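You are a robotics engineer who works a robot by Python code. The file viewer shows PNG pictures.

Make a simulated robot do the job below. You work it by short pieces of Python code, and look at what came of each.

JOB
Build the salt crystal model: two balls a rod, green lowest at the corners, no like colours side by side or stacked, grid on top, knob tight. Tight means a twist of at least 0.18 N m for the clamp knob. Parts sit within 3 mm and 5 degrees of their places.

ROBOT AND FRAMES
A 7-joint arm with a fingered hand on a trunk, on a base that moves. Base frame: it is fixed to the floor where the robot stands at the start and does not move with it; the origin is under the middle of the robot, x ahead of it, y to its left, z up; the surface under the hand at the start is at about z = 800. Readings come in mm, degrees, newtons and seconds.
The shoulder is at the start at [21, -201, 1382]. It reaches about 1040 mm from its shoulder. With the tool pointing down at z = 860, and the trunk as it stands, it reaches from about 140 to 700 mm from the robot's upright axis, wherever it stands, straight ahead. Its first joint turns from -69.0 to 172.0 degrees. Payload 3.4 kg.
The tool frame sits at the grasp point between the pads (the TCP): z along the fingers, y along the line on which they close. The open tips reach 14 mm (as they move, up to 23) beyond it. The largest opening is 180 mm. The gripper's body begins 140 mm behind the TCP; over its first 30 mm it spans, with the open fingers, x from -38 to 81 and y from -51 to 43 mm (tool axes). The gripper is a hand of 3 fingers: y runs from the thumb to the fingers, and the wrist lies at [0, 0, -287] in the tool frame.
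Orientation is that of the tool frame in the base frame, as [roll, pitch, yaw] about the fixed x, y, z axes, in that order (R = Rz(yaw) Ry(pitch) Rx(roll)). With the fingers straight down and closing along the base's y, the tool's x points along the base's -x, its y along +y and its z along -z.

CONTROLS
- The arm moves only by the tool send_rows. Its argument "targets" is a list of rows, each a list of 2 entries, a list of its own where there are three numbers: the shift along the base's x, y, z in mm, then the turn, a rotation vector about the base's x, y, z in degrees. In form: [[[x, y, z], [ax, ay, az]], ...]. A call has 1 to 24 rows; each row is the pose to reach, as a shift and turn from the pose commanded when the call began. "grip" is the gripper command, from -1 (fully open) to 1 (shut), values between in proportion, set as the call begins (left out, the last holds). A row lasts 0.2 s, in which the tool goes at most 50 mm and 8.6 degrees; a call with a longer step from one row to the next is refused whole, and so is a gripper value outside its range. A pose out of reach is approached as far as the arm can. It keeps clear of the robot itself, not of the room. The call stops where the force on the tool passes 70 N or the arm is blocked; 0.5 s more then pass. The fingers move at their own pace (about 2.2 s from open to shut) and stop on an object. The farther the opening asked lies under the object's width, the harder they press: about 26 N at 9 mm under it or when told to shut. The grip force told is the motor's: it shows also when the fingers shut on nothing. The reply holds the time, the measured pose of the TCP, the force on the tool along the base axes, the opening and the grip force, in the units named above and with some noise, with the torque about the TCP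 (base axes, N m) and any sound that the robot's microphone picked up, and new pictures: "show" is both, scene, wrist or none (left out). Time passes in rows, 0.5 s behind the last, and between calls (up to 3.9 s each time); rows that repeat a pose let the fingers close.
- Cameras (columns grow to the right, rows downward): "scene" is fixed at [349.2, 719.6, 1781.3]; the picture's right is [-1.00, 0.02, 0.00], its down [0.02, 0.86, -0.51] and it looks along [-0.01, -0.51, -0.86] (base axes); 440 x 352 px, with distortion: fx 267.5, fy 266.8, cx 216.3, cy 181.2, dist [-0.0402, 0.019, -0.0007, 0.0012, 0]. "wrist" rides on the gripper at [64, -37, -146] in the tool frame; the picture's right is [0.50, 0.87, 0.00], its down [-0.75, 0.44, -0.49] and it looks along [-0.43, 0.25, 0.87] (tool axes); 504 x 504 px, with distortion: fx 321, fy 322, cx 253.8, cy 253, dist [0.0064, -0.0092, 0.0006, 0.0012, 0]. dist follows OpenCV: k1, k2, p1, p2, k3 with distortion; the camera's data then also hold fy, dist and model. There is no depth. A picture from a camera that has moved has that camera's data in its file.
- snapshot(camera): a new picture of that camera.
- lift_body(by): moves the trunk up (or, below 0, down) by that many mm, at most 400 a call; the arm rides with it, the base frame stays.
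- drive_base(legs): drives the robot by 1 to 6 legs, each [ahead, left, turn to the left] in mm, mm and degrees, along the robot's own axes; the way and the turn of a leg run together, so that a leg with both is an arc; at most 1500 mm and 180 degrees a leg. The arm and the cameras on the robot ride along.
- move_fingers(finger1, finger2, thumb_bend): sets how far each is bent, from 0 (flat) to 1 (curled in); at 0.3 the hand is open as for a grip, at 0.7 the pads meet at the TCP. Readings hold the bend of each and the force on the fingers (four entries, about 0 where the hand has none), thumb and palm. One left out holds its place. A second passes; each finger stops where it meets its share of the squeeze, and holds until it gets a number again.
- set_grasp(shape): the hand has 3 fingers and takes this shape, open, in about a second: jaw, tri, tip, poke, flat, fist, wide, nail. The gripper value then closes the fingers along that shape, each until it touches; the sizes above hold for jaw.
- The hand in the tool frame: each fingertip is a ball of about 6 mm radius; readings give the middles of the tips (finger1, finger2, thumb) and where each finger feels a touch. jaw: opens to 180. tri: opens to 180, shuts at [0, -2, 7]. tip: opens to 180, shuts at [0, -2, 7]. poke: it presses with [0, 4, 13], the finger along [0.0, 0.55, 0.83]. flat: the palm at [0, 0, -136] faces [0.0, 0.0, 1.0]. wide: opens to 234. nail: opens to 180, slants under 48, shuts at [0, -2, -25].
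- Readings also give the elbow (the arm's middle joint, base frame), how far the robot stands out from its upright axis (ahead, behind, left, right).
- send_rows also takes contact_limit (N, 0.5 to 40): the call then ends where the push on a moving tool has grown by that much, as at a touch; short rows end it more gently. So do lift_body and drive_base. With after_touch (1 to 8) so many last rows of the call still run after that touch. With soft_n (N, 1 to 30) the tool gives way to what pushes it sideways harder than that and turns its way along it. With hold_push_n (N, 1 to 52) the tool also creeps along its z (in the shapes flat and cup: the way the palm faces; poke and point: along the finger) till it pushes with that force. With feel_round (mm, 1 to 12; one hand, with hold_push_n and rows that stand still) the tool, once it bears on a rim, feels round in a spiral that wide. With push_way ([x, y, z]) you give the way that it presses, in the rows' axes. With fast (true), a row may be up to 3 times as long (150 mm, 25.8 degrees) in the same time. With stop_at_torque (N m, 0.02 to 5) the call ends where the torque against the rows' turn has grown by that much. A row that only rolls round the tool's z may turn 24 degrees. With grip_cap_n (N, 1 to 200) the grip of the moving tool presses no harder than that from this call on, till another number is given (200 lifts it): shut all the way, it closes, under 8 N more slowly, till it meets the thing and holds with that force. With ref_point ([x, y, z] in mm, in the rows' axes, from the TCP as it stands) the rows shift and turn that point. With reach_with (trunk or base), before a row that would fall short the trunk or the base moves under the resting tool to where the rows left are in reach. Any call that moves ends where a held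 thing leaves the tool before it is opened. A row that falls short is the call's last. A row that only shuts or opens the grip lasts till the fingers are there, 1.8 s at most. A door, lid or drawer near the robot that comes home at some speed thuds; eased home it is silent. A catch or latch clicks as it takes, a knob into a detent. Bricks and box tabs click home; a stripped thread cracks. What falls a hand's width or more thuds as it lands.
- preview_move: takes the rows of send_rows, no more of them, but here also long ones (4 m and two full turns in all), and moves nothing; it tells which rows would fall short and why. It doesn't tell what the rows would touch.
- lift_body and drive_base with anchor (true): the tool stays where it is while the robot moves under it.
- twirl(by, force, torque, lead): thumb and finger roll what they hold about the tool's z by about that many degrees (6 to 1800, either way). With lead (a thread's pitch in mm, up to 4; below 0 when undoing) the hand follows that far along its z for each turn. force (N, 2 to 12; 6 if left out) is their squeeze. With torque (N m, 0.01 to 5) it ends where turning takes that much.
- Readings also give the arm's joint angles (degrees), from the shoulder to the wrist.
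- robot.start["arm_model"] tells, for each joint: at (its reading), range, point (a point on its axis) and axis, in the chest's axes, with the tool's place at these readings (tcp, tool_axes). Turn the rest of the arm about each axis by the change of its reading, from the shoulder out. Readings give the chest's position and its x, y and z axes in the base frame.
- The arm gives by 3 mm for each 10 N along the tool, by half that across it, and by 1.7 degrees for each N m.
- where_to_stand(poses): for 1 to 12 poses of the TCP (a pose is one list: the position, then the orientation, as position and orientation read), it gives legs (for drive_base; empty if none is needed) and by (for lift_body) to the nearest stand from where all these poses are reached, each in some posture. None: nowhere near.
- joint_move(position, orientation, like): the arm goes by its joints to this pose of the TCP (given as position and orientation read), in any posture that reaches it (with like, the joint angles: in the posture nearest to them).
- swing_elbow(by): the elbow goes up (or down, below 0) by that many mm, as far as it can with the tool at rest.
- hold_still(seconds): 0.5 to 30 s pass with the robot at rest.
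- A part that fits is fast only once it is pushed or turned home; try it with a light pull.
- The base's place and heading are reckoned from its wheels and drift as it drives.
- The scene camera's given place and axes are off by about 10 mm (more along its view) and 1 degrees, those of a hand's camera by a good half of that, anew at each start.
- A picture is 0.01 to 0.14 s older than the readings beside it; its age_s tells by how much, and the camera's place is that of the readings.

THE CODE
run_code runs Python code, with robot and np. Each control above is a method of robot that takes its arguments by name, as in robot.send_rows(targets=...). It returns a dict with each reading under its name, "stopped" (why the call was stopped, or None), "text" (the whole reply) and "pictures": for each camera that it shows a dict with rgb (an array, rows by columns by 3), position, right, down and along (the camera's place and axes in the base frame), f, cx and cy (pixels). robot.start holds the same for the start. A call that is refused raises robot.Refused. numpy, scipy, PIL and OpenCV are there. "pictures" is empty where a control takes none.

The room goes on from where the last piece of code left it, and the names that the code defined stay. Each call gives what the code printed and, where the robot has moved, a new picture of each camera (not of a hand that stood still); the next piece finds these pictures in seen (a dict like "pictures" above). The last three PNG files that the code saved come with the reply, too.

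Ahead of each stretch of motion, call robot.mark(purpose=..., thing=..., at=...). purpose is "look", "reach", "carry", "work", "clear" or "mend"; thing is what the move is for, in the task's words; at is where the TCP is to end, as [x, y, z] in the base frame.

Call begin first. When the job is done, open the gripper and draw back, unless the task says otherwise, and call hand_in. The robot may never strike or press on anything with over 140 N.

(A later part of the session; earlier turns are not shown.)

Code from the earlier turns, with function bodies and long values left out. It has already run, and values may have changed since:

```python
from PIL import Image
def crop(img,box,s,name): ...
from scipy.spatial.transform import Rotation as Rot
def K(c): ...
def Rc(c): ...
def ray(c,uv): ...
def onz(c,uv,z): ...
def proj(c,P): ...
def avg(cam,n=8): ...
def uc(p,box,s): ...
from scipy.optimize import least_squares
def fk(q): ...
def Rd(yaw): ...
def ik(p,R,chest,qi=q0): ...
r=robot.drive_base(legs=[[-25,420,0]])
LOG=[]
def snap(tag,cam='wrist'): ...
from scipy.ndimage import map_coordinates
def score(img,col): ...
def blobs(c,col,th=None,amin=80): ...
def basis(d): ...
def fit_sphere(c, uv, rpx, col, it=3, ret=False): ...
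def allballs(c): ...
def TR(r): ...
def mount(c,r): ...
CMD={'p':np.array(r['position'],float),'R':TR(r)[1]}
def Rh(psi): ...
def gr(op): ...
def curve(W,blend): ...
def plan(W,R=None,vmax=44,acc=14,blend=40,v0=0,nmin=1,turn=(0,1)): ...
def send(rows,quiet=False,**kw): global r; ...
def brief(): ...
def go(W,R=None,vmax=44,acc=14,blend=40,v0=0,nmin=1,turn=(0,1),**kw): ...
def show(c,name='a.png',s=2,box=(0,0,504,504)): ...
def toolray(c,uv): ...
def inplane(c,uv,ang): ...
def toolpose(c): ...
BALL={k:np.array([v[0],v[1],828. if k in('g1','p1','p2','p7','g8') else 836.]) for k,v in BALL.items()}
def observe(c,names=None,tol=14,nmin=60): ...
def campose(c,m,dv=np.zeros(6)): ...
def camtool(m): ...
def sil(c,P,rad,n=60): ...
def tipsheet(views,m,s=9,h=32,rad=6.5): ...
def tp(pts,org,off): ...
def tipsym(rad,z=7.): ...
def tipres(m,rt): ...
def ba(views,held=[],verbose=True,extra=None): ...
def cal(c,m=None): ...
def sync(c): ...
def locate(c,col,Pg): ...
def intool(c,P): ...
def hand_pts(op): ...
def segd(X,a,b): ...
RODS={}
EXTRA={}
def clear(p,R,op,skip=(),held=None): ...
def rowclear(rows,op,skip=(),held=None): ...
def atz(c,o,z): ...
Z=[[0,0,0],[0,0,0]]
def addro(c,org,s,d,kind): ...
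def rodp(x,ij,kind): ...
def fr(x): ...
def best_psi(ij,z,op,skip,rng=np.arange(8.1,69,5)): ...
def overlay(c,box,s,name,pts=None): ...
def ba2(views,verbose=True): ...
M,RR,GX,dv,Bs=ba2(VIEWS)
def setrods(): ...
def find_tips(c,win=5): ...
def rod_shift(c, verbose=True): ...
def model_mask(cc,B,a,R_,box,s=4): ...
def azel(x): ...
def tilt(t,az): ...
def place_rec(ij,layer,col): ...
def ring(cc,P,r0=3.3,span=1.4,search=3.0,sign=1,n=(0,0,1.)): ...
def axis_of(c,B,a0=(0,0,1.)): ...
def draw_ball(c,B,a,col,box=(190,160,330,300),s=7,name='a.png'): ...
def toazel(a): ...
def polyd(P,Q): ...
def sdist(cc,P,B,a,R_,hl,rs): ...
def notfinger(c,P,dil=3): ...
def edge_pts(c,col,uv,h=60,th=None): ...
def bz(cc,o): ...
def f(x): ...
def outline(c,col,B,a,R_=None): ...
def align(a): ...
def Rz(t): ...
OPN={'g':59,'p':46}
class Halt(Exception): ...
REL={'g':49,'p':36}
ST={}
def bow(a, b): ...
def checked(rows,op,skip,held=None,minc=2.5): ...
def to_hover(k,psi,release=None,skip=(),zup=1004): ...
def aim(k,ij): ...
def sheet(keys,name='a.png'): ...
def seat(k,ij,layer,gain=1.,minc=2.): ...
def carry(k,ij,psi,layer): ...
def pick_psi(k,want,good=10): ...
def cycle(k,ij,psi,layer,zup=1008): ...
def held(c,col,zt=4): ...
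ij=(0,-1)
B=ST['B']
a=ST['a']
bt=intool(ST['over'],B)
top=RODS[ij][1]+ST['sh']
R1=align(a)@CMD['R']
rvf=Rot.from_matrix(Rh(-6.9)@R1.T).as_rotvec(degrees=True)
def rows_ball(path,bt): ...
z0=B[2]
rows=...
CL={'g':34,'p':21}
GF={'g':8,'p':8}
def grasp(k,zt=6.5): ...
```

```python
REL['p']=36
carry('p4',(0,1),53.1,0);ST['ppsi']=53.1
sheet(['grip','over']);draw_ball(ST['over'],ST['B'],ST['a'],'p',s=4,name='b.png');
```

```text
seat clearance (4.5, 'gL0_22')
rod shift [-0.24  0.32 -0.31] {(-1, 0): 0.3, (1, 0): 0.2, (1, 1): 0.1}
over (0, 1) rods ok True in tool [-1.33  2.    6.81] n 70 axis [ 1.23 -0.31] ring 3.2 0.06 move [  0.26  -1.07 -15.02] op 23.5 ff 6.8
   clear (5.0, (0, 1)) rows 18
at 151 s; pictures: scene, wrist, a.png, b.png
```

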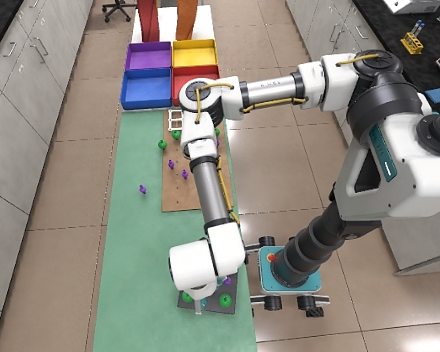

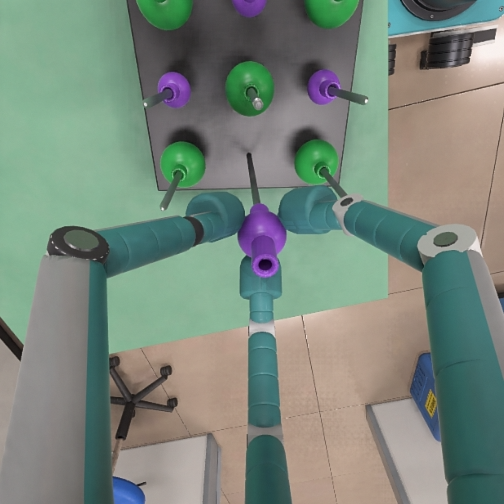

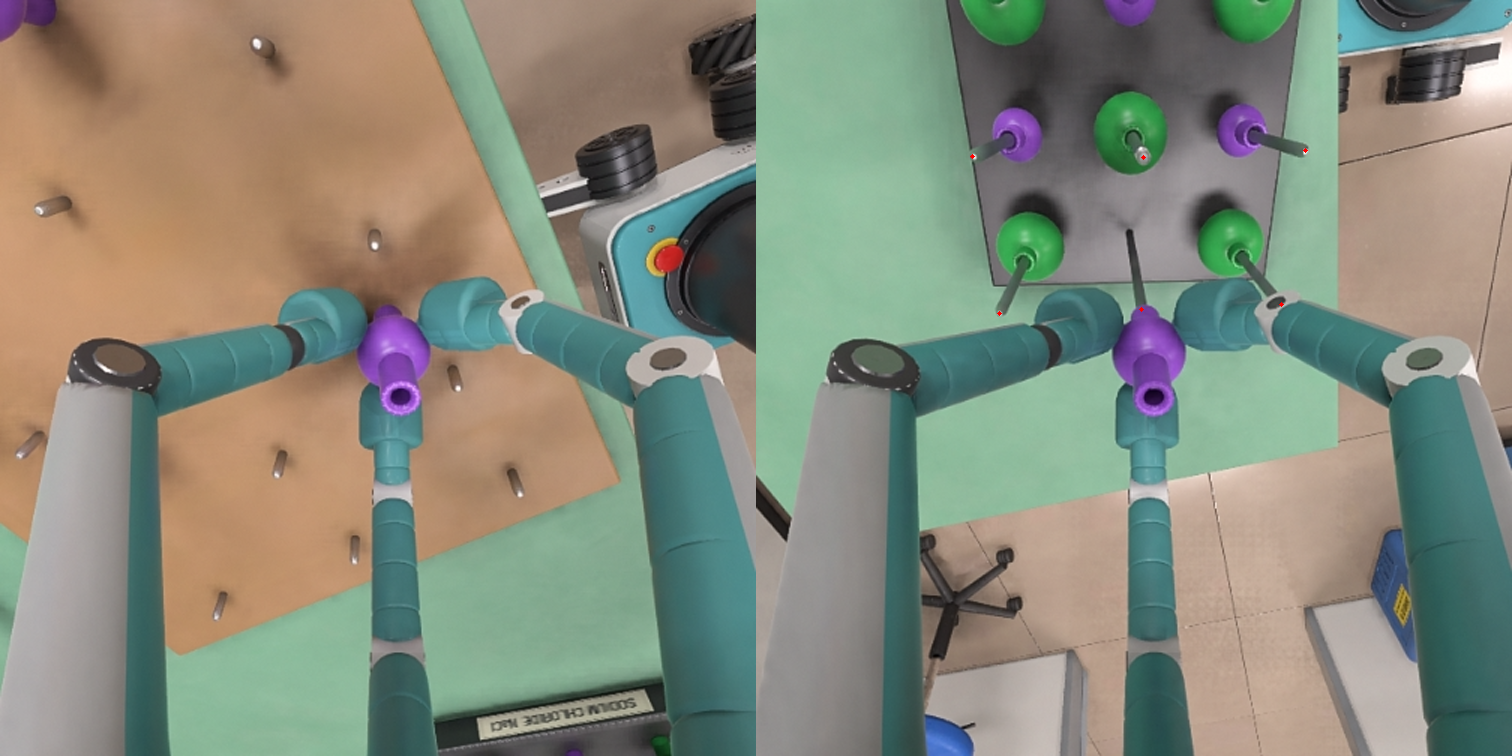

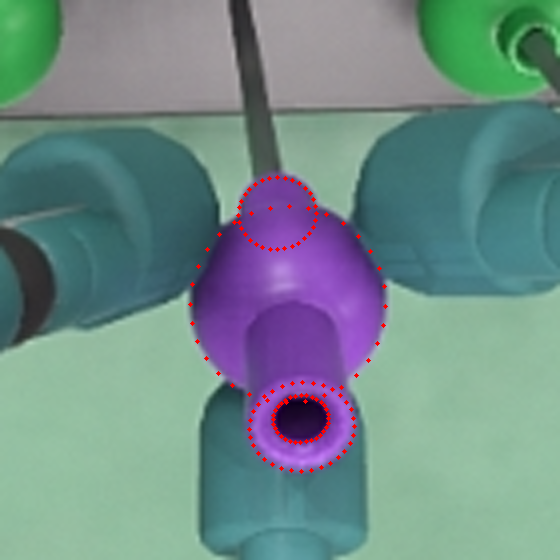

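```python
seat('p4',(0,1),0,gain=.6)
cycle('p5',(0,0),38.1,1,zup=1012)
```

```text
thread F [1.4, 2.0, 0.5] [381.1, 614.3, 968.4] clear (8.6, 'gL0_22')
down F [1.8, 1.2, 0.8] [380.7, 614.4, 860.3] [379.83 614.87 859.98] op 22.7
pick psi p5 (10.8, np.float64(40.0))
hover p5 clear (6.2, 'gL0_22') rows 19 B [479.39 135.66 836.37] at z [479.27 135.21 837.63] prev [479.6  136.42 837.63] n 93 rms 0.16 axis [-0.06  0.37]
at p5 clear (11.9, 'peg22') in tool [-0.76 -0.8   7.17] n 89 rms 0.13 F [0.0, -1.0, 0.5]
grip p5 op 26.5 ff 8.1 [6.6, 6.0, 0.0, 0.0, 6.7, 0.0] touch [[12.7, 5.9, 7.3], [-8.8, 6.6, 5.8], [-0.4, -14.0, 6.7]] in tool [ 0.47 -0.65  6.96] n 66 axis [-2.45 -3.59] ring 3.2 0.08 F [-0.8, 0.3, -0.4]
seat clearance (7.5, (0, 1))
rod shift [ 0.65 -0.21  0.05] {(-1, -1): 0.2, (0, -1): 0.2, (1, -1): 0.4, (-1, 0): 0.1, (-1, 1): 0.3, (1, 1): 0.2}
over (0, 0) rods ok True in tool [-4.26  2.44 15.18] n 61 axis [ 0.69 -2.07] ring 3.3 0.06 move [-0.29 -6.63 -5.18] op 26.7 ff 8.6
   clear (5.0, (0, 0)) rows 17
at 167 s; pictures: scene, wrist, a.png, b.png
```

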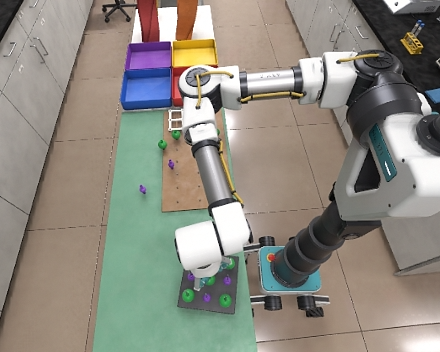

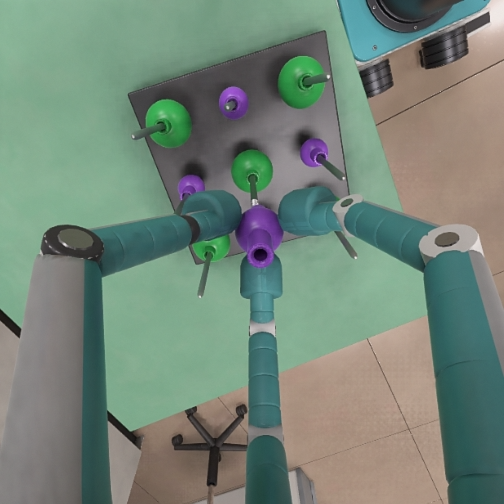

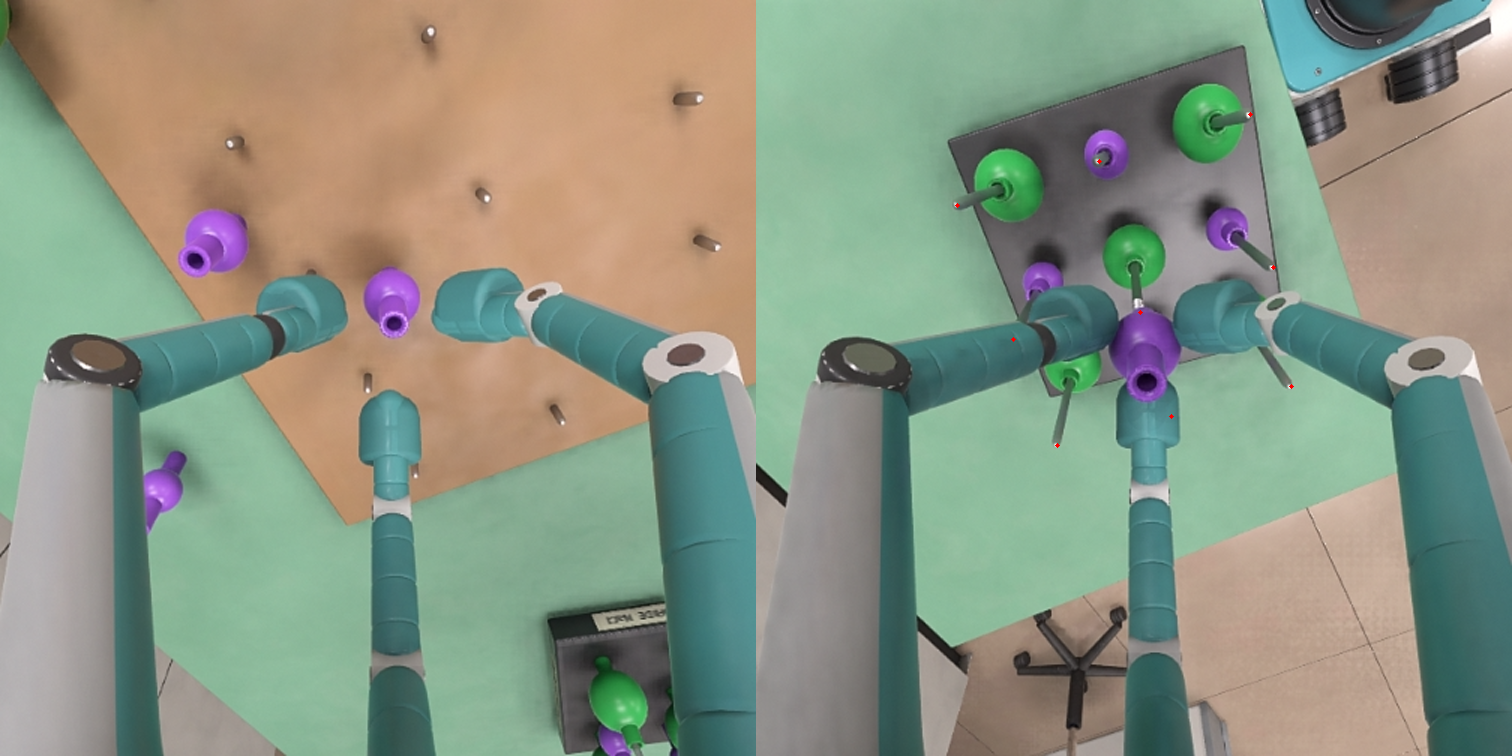

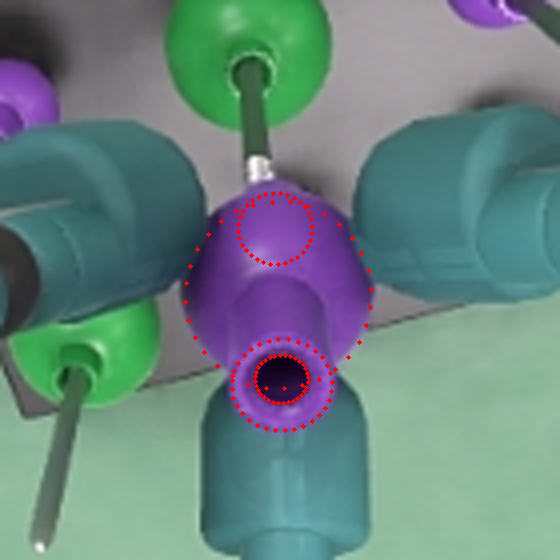

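```python
print(r['touch'],r['fingertips'],r['finger forces'])
ims=[]
for q in ('grip','over'):
    c=ST[q];p,R=toolpose(c);ims.append(draw_ball(c,p+R@ST['bt'],R@ST['at_'],'p',(215,185,305,285),9,None))
Image.fromarray(np.hstack(ims)).save('a.png')
```

```text
[[10.4, 5.7, 6.1], [-10.1, 6.0, 5.6], [0.3, -14.1, 7.4]] [[13.7, 9.9, 5.8], [-12.8, 8.0, 6.3], [-0.2, -18.2, 7.0]] [6.5, 6.2, 0.1, 0.1, 6.3, 0.0]
at 167 s; pictures: a.png
```

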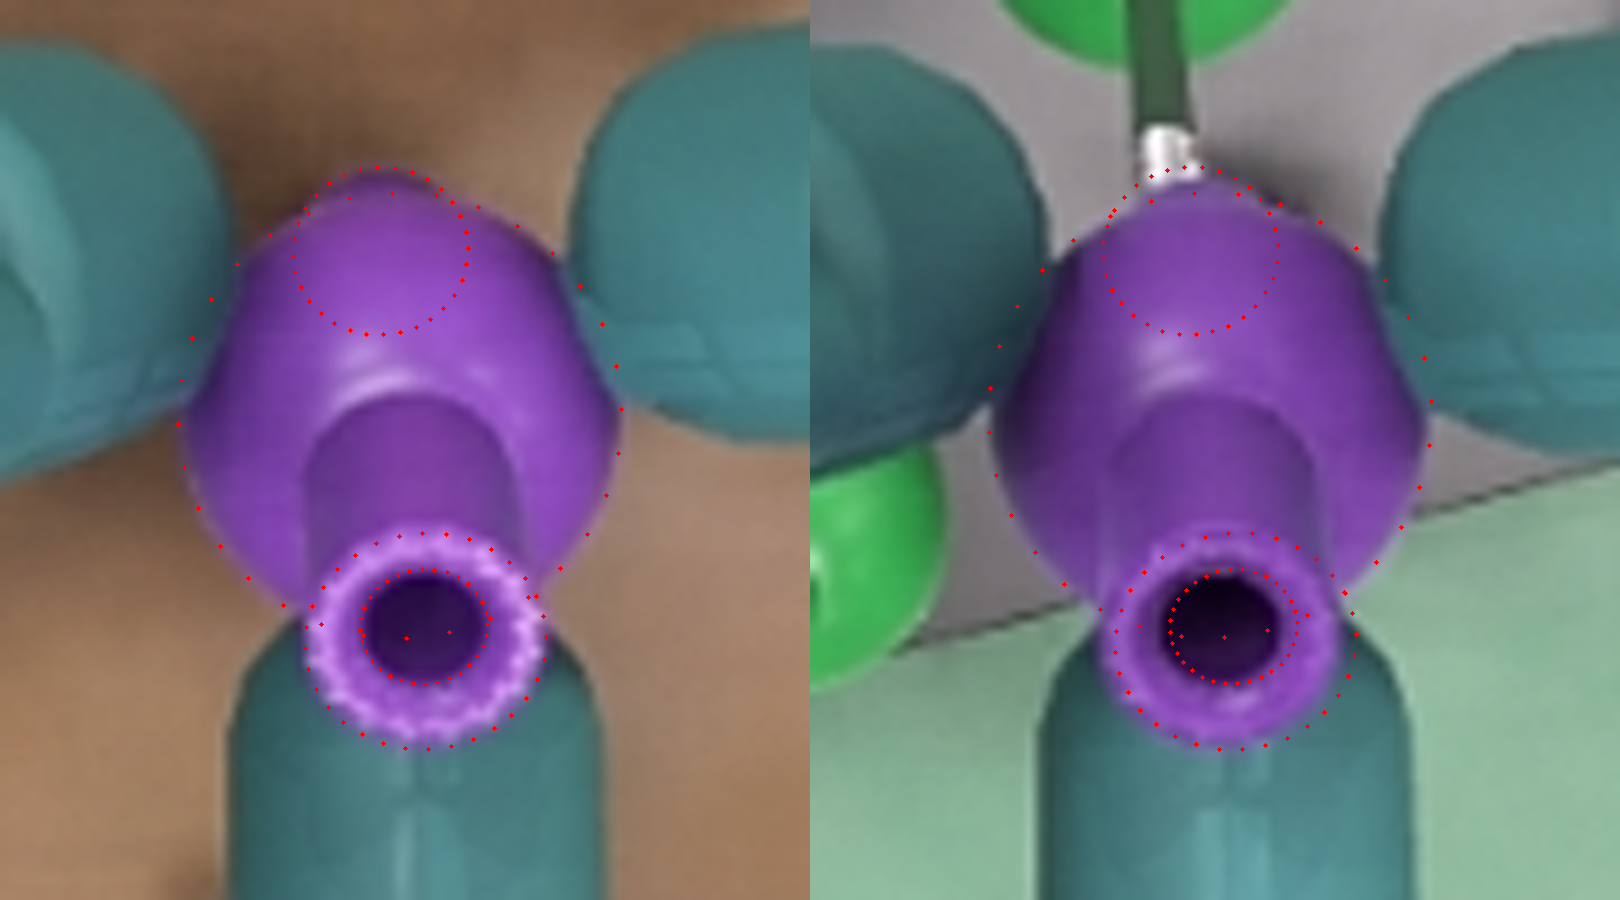

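```python
def fit_sphere(c,uv,rpx,col,it=3,al0=None):
    f=c['rgb'].astype(float);sc=score(c['rgb'],col)
    d=ray(c,[uv])[0];al=np.arccos(np.mean(ray(c,[(uv[0]+rpx,uv[1]),(uv[0],uv[1]+rpx),(uv[0]-rpx,uv[1]),(uv[0],uv[1]-rpx)])@d))
    if al0: al=al0
    th=0.16 if col=='g' else 0.10
    for k in range(it):
        a,b=basis(d);E=[];w=(7 if k==0 else 3.5)/321
        for ph in np.linspace(0,2*np.pi,120,endpoint=False):
            t=np.linspace(al-w,al+w,41);u=np.cos(ph)*a+np.sin(ph)*b
            D=np.cos(t)[:,None]*d+np.sin(t)[:,None]*u
            p=proj(c,c['position']+200*D)
            if p.min()<1 or p.max()>502: continue
            s=map_coordinates(sc,[p[:,1],p[:,0]],order=1)
            if s[:6].mean()<th or s[-6:].mean()>th*0.9: continue
            C=np.stack([map_coordinates(f[...,j],[p[:,1],p[:,0]],order=1) for j in range(3)],1)
            ci,co=C[:8].mean(0),C[-8:].mean(0);v=ci-co
            if co[2]>co[1]*.92 and co[0]<co[1]*.8: continue
            g=np.array([1,1,1.])/3**.5; v2=v-0.8*g*(v@g)
            x=(C-co)@v2/(v@v2)
            idx=np.where((x[:-1]>=.5)&(x[1:]<.5))[0]
            if len(idx)==0: continue
            i=idx[-1];fr=(x[i]-.5)/(x[i]-x[i+1]);e=D[i]*(1-fr)+D[i+1]*fr;E.append(e/np.linalg.norm(e))
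        E=np.array(E)
        if len(E)<15: return None
        def res(x):
            dd=d+x[0]*a+x[1]*b;dd/=np.linalg.norm(dd);o=(np.arccos(np.clip(E@dd,-1,1))-x[2])*321
            return np.r_[o,np.full(12,(x[2]-al0)*321*.6)] if al0 else o
        s=least_squares(res,[0,0,al],loss='cauchy',f_scale=0.6 if k==0 else .3)
        d=d+s.x[0]*a+s.x[1]*b;d/=np.linalg.norm(d);al=s.x[2]
    fun=s.fun[:len(E)];inl=np.abs(fun)<0.7
    return dict(d=d,al=al,n=int(inl.sum()),rms=float(np.sqrt(np.mean(fun[inl]**2))),uv=proj(c,c['position']+200*d)[0],col=col,dc=d@Rc(c),E=E[inl])
def locate(c,col,Pg,prior=False):
    cc=cal(c);R_=RR[0 if col=='g' else 1];D=np.linalg.norm(Pg-cc['position'])
    uv=proj(cc,Pg)[0];rp=np.linalg.norm(sil(cc,np.array(Pg,float),R_)-uv,axis=1).mean()
    o=fit_sphere(cc,uv,rp,col,it=4,al0=np.arcsin(R_/D)+RR[2]/321 if prior else None)
    if o is None: return None,None
    return cc['position']+o['d']*R_/np.sin(o['al']-RR[2]/321),o
def held(c,col,zt=5):
    p,R=toolpose(c);t=np.array(c['r'].get('touch') or [[0,0,0]]);bt=np.r_[t.mean(0)[:2]*1.5,zt] if len(t)==3 else np.array([0,0,zt])
    B,o=locate(c,col,p+R@bt,True);a,r0,e=axis_of(c,B,R@[0,0,-1.]);a,r0,e=axis_of(c,B,a)
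    return B,a,o,r0,e
for c in LOG:
    if c['cam']=='wrist' and c['tag'][:5] in('grip_','over_'):
        B,a,o,r0,e=held(c,c['tag'][5]);print(c['tag'],intool(c,B),o['n'],'%.2f'%o['rms'],(toolpose(c)[1].T@a)[:2]*57.3)
aim('p5',(0,0));draw_ball(ST['over'],ST['B'],ST['a'],'p',(215,185,305,285),9,'a.png');
```

```text
grip_g3 [1.02 2.46 4.72] 82 0.12 [-0.98  4.06]
over_g3 [1.51 1.83 3.66] 76 0.17 [-0.67  3.08]
grip_g4 [-0.13  1.23  4.65] 85 0.14 [-1.52  3.47]
over_g4 [0.2  0.93 3.68] 84 0.15 [-1.42  3.75]
grip_g5 [-0.    1.33  3.06] 83 0.11 [0.82 3.38]
over_g5 [0.08 1.   1.72] 56 0.16 [0.88 3.53]
grip_p1 [-2.75 -0.84  4.56] 47 0.18 [-5.67 -0.94]
over_p1 [-2.81 -1.91  3.9 ] 52 0.24 [-4.78 -2.37]
grip_p2 [ 0.13 -1.09  6.11] 54 0.08 [-2.29  0.01]
over_p2 [ 0.44 -1.53  5.41] 58 0.16 [-1.95 -1.42]
grip_p3 [0.32 4.66 3.42] 47 0.14 [ 0.02 12.04]
over_p3 [-0.37  4.65  3.53] 43 0.13 [-0.29 10.06]
grip_p4 [0.26 1.21 4.54] 53 0.15 [0.24 2.88]
over_p4 [0.21 0.99 4.35] 48 0.11 [-0.61  1.85]
grip_p5 [ 0.75 -0.84  6.38] 61 0.21 [ 4.06 -1.02]
over_p5 [ 0.15 -0.47  7.33] 58 0.21 [ 3.39 -2.39]
rod shift [ 0.65 -0.21  0.06] {(-1, -1): 0.2, (0, -1): 0.2, (1, -1): 0.4, (-1, 0): 0.1, (-1, 1): 0.3, (1, 1): 0.2}
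over (0, 0) rods ok True in tool [ 0.16 -0.48  7.31] n 58 axis [ 1.09 -0.75] ring 3.2 0.06 move [  1.25  -1.51 -13.36] op 26.7 ff 8.6
at 167 s; pictures: a.png
```

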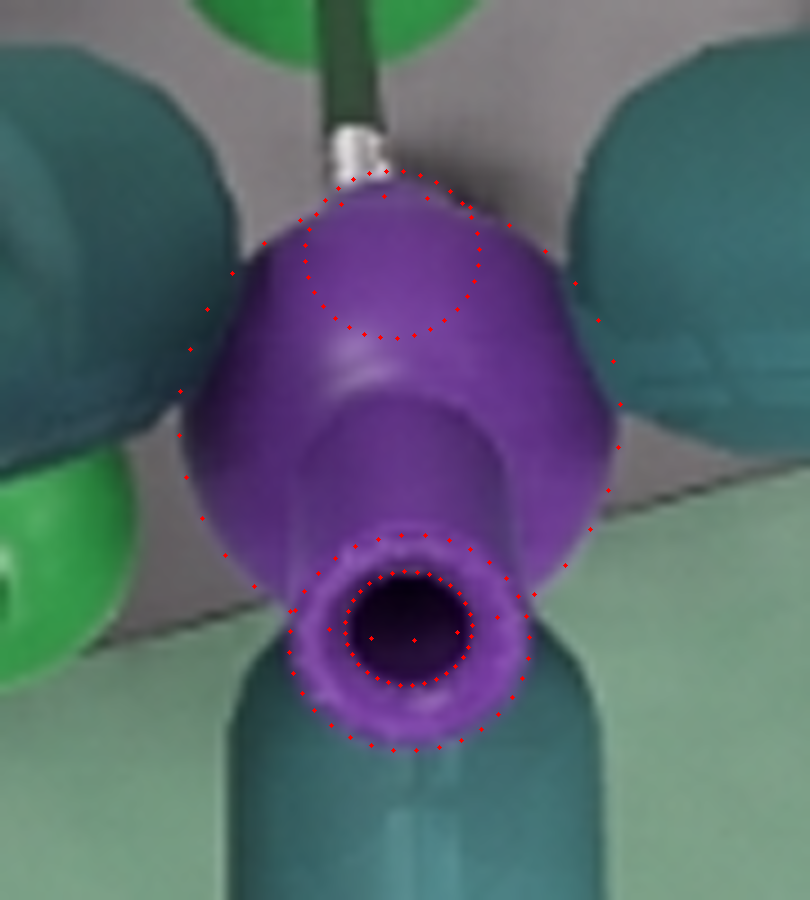

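```python
grasp.__defaults__=(5.8,);REL['p']=40
seat('p5',(0,0),1,gain=.6)
cycle('p7',(1,1),53.1,1,zup=1012)
```

```text
thread F [0.2, 0.0, -0.3] [374.0, 558.8, 977.9] clear (10.6, (0, 1))
down F [0.3, -0.1, -0.5] [373.6, 557.9, 921.1] [373.29 557.49 920.74] op 27.1
pick psi p7 (91.3, np.float64(50.0))
hover p7 clear (8.5, (0, 1)) rows 17 B [648.63 205.06 827.36] at z [648.57 204.31 829.45] prev [649.95 203.9  829.45] n 99 rms 0.23 axis [0.31 0.27]
at p7 clear (89.9, 'peg21') in tool [-0.83  0.97  8.68] n 87 rms 0.13 F [0.1, -0.2, 0.4]
grip p7 op 25.7 ff 6.5 [4.6, 4.5, 0.0, 0.0, 4.7, 0.0] touch [[10.7, 5.9, 5.2], [-11.8, 6.9, 7.6], [-1.3, -12.8, 5.7]] in tool [-1.69  0.89  7.33] n 49 axis [0.84 5.5 ] ring 3.2 0.05 F [0.0, -0.1, 0.0]
seat clearance (16.2, (0, 0))
rod shift [ 0.33  0.3  -0.54] {(-1, 0): 0.2, (1, 0): 0.3, (-1, 1): 0.2}
over (1, 1) rods ok True in tool [-1.63  0.17  6.28] n 53 axis [0.25 0.18] ring 3.2 0.04 move [  1.4   -1.7  -14.72] op 25.7 ff 8.2
   clear (5.0, (1, 1)) rows 17
at 183 s; pictures: scene, wrist, a.png, b.png
```

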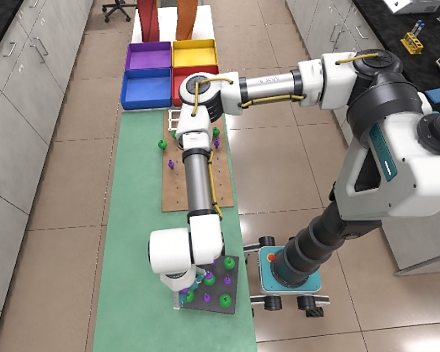

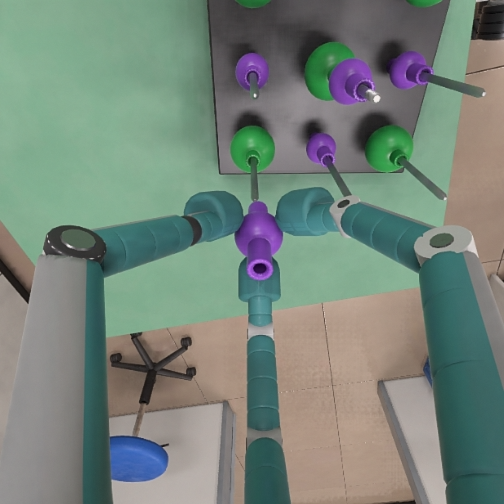

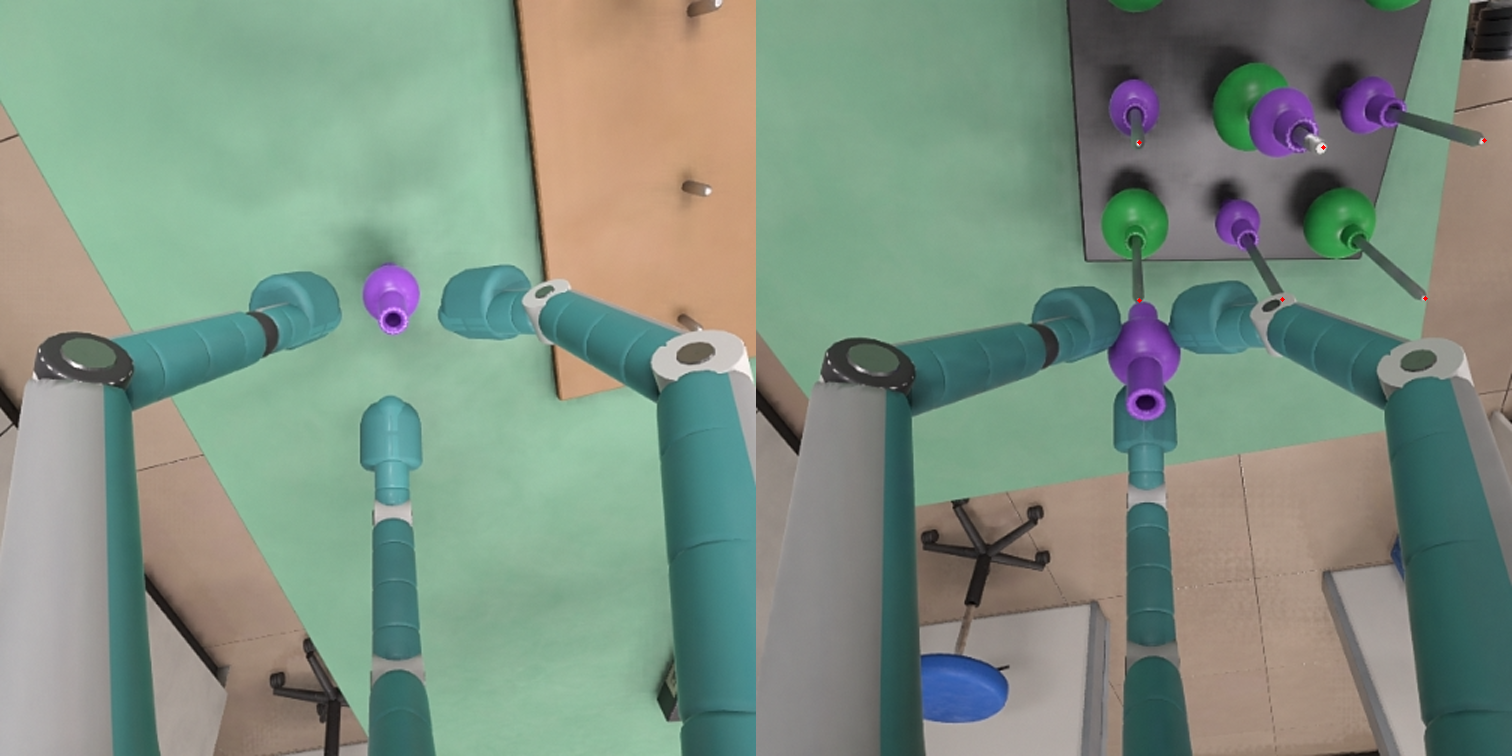

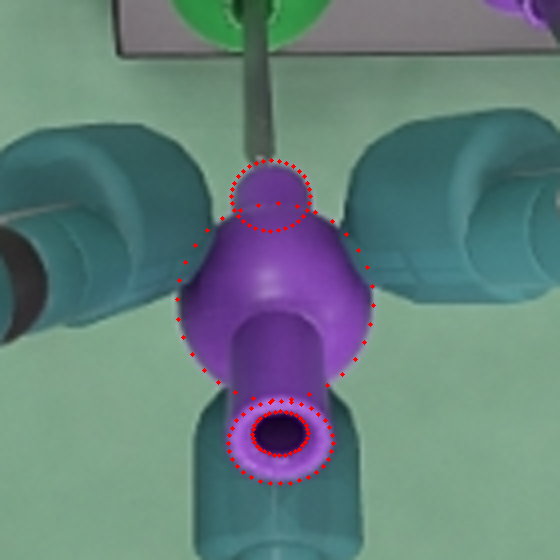

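```python
grasp.__defaults__=(5.3,)
seat('p7',(1,1),1,gain=.6)
cycle('p6',(-1,1),48.1,1,zup=1008)
```

```text
thread F [1.0, -0.2, -0.4] [438.9, 605.2, 966.5] clear (21.3, (0, 0))
down F [0.8, 2.3, -0.2] [438.8, 606.5, 920.0] [438.46 605.22 920.21] op 24.3
pick psi p6 (16.8, np.float64(50.0))
hover p6 clear (14.2, (1, 1)) rows 19 B [540.99  86.78 837.66] at z [541.    86.91 837.31] prev [541.54  86.23 837.31] n 94 rms 0.16 axis [0.11 0.18]
at p6 clear (17.1, 'peg23') in tool [0.02 1.13 4.32] n 88 rms 0.11 F [-0.1, -0.1, 0.4]
grip p6 op 24.6 ff 7.7 [5.4, 5.5, 0.0, 0.1, 5.3, 0.0] touch [[10.8, 5.9, 4.2], [-11.1, 7.1, 4.6], [-0.6, -10.9, 6.5]] in tool [-0.83  1.53  3.5 ] n 55 axis [-0.66  2.56] ring 3.2 0.06 F [-1.1, 0.3, 0.0]
seat clearance (16.6, (0, 0))
rod shift [ 1.83 -0.61 -0.39] {(-1, 0): 0.2, (1, 0): 0.4, (0, 1): 0.2, (1, 1): 0.2}
over (-1, 1) rods ok True in tool [-0.74  1.61  3.07] n 47 axis [-0.52  0.1 ] ring 3.2 0.04 move [  0.98  -1.   -14.92] op 24.0 ff 8.1
   clear (5.0, (-1, 1)) rows 20
at 200 s; pictures: scene, wrist, a.png, b.png
```

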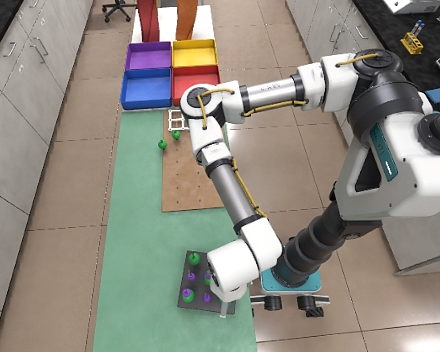

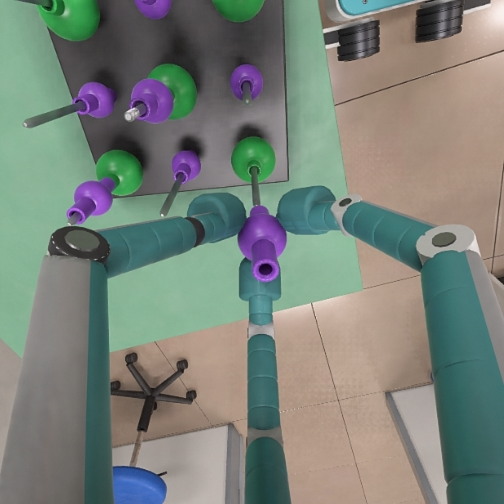

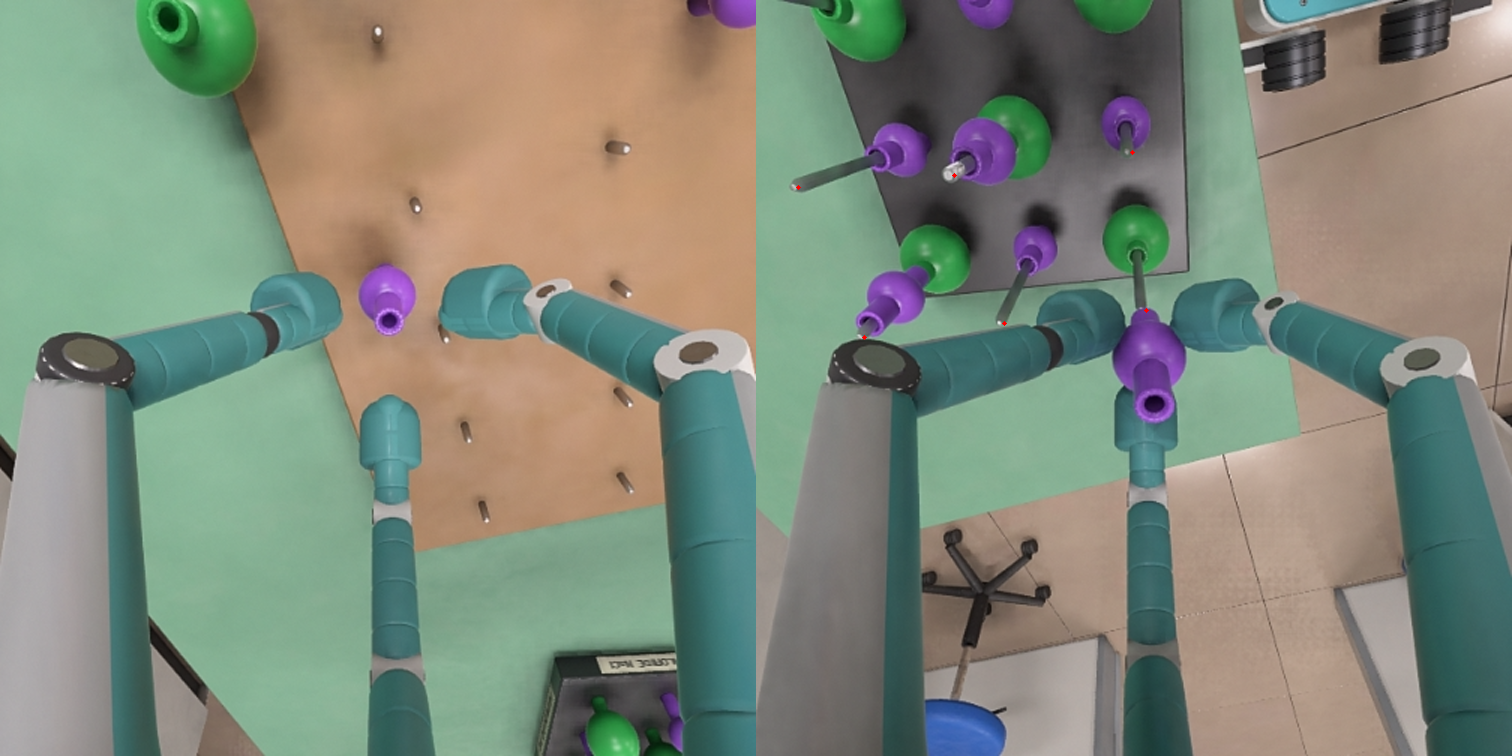

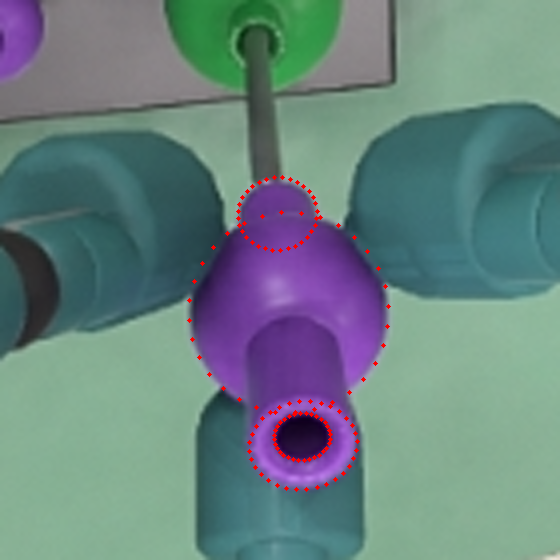

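```python
seat('p6',(-1,1),1,gain=.6)
cycle('p8',(1,-1),3.1,1,zup=1010)
```

```text
thread F [0.3, -0.2, -0.2] [321.2, 621.2, 965.0] clear (19.3, (0, 0))
down F [0.6, 0.9, 0.0] [320.9, 621.6, 917.0] [321.45 621.68 916.44] op 23.3
pick psi p8 (12.1, np.float64(20.0))
hover p8 clear (16.1, (-1, 1)) rows 21 B [397.85  -1.69 836.74] at z [397.62  -2.01 837.83] prev [398.59  -1.59 837.83] n 94 rms 0.17 axis [0.05 0.24]
at p8 clear (11.3, 'p9') in tool [-0.18  0.53  7.09] n 89 rms 0.13 F [0.7, -0.8, 0.2]
grip p8 op 21.9 ff 3.8 [4.9, 4.9, 0.0, 0.0, 5.2, 0.0] touch [[10.0, 6.2, 5.7], [-12.0, 5.6, 5.8], [0.2, -13.2, 5.8]] in tool [-0.88  0.2   5.36] n 59 axis [1.05 0.36] ring 3.1 0.05 F [-0.4, 0.1, 0.1]
seat clearance (10.5, (0, -1))
rod shift [0.5  1.28 0.44] {(-1, -1): 0.1, (0, -1): 0.0, (-1, 0): 0.1, (1, 0): 0.0, (1, 1): 0.1}
over (1, -1) rods ok True in tool [-1.08  0.29  5.3 ] n 55 axis [0.36 0.67] ring 3.1 0.04 move [  0.55  -0.16 -14.21] op 23.0 ff 5.2
   clear (5.0, (1, -1)) rows 18
at 217 s; pictures: scene, wrist, a.png, b.png
```

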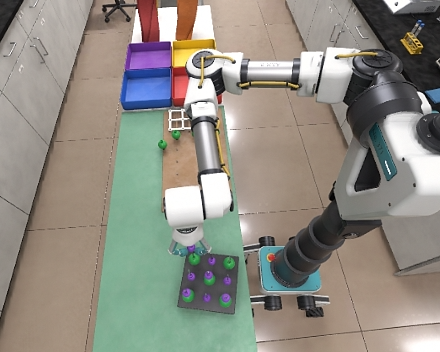

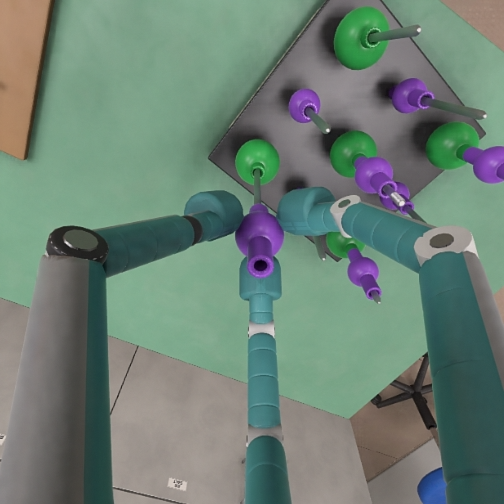

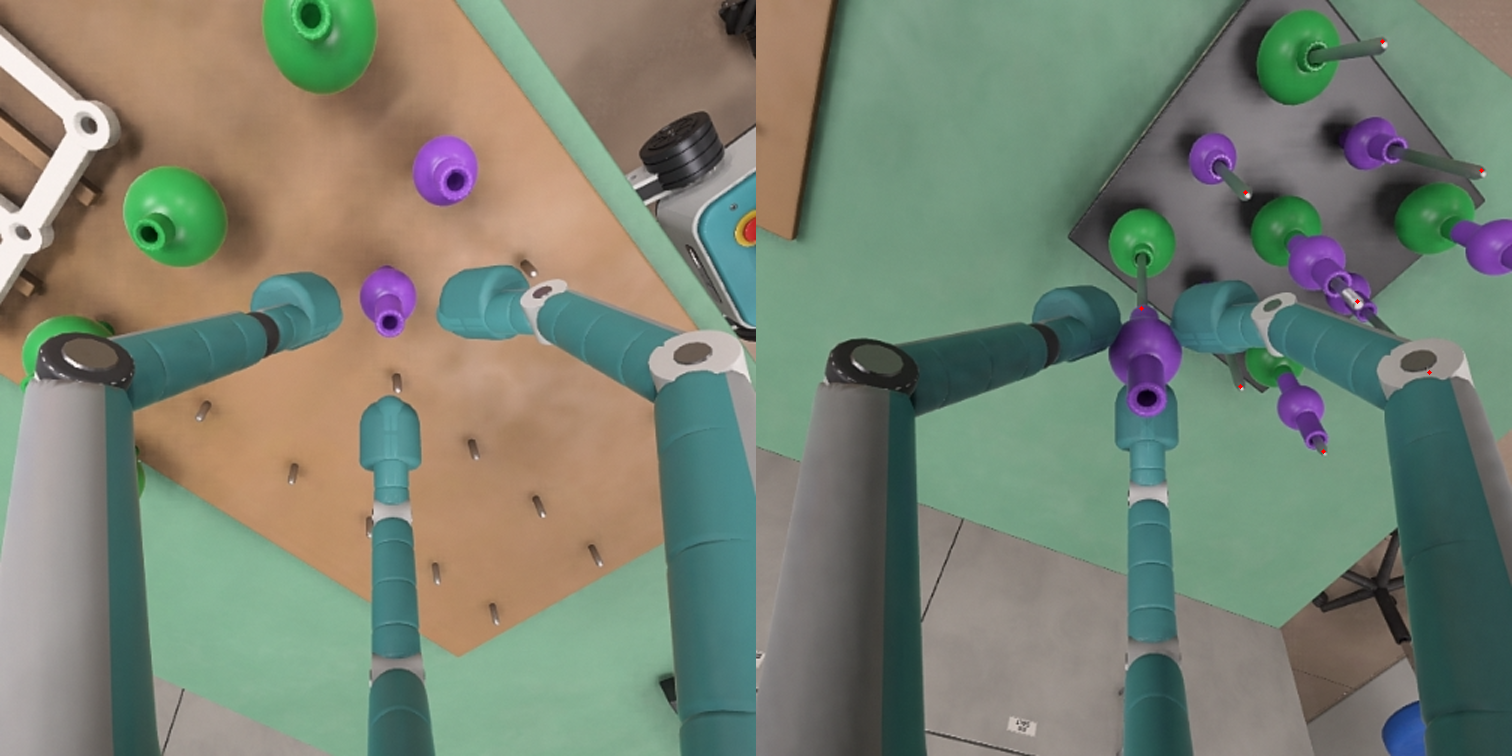

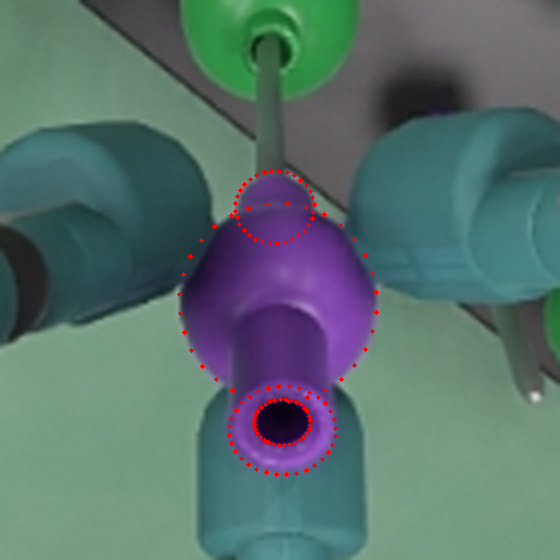

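```python
c=ST['hov'];cc=cal(c)
o=fit_sphere(cc,(213,22),37,'g');print(atz(c,o,837.3),o['n'],cc['position']+o['d']*RR[0]/np.sin(o['al']-RR[2]/321));BALL['g9']=atz(c,o,837.3)
B,o=locate(c,'p',BALL['p9']);print(B,atz(c,o,837.2));BALL['p9']=atz(c,o,837.2)
seat('p8',(1,-1),1,gain=.6)
cycle('p9',(-1,-1),23.1,1,zup=1000)
```

```text
[352.26 -93.38 837.3 ] 73 [352.26 -93.36 837.38]
[346.51 -27.36 836.67] [346.53 -27.45 837.2 ]
thread F [-0.4, 0.2, 0.3] [424.8, 488.5, 965.8] clear (14.2, (0, -1))
down F [0.1, 0.4, 1.0] [424.6, 488.7, 918.9] [424.11 490.11 919.49] op 23.0
pick psi p9 (11.4, np.float64(40.0))
hover p9 clear (11.8, (0, -1)) rows 18 B [347.17 -25.94 838.43] at z [347.3 -25.5 837.2] prev [346.53 -27.45 837.2 ] n 100 rms 0.17 axis [-0.2   0.48]
at p9 clear (13.3, 'g9') in tool [-0.01  0.5   3.75] n 89 rms 0.12 F [0.0, 0.1, -0.7]
grip p9 op 23.3 ff 6.1 [5.6, 5.5, 0.0, 0.0, 5.7, 0.1] touch [[9.5, 5.9, 5.8], [-11.1, 6.0, 6.3], [0.4, -11.6, 5.7]] in tool [-0.95  0.13  2.91] n 55 axis [1.7  1.87] ring 3.2 0.08 F [-1.1, -0.1, -0.4]
Traceback (most recent call last):
  File "code66", line 6, in <module>
    cycle('p9',(-1,-1),23.1,1,zup=1000)
    ~~~~~^^^^^^^^^^^^^^^^^^^^^^^^^^^^^^
  File "code54", line 8, in cycle
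    grasp(k);carry(k,ij,psi,layer);ST['ppsi']=psi
             ~~~~~^^^^^^^^^^^^^^^^
  File "code51", line 9, in carry
    bt=ST['bt'];cl=checked(rows,r['opening'],[],np.array([np.r_[bt,RR[0 if col=='g' else 1]],np.r_[bt-ST['at_']*24,6.5]]))
                   ~~~~~~~^^^^^^^^^^^^^^^^^^^^^^^^^^^^^^^^^^^^^^^^^^^^^^^^^^^^^^^^^^^^^^^^^^^^^^^^^^^^^^^^^^^^^^^^^^^^^^^^
  File "code40", line 13, in checked
    if cl[0]<minc or 'every row is in reach' not in pv: raise Halt(str((cl,pv)))
                                                        ^^^^^^^^^^^^^^^^^^^^^^^^
Halt: ((-6.7, 'peg04'), 'every row is in reach\nfingertips at the last pose, as now bent (base frame): [[288.0, 505.0, 986.0], [314.0, 516.0, 987.0], [311.0, 488.0, 987.0]]')
at 229 s; pictures: scene, wrist
```

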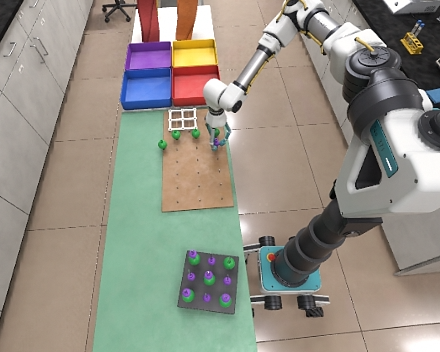

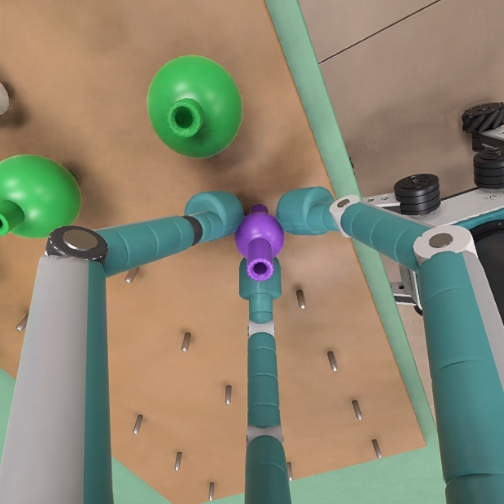

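```python
def drop_own_peg():
    for k in list(EXTRA):
        if k.startswith('peg') and np.linalg.norm(EXTRA[k][0][:2]-CMD['p'][:2])<6: EXTRA.pop(k)
def cycle(k,ij,psi,layer,zup=1008):
    prev=ST['placed']
    to_hover(k,pick_psi(k,(psi*2+ST.get('ppsi',psi))/3),release=REL[prev[0]],skip=[prev],zup=zup)
    grasp(k);drop_own_peg();carry(k,ij,psi,layer);ST['ppsi']=psi
    sheet(['hov','over']);draw_ball(ST['over'],ST['B'],ST['a'],k[0],s=4,name='b.png')
drop_own_peg();carry('p9',(-1,-1),23.1,1);ST['ppsi']=23.1
sheet(['hov','over']);draw_ball(ST['over'],ST['B'],ST['a'],'p',s=4,name='b.png');
```

```text
seat clearance (20.0, (-1, 0))
rod shift [-0.44  0.22 -0.08] {(1, -1): 0.1, (-1, 0): 0.0, (1, 0): 0.1}
over (-1, -1) rods ok True in tool [-1.26 -0.3   2.28] n 46 axis [-0.43 -0.19] ring 3.1 0.04 move [  1.08   0.35 -15.08] op 23.5 ff 6.4
   clear (5.0, (-1, -1)) rows 19
at 233 s; pictures: scene, wrist, a.png, b.png
```

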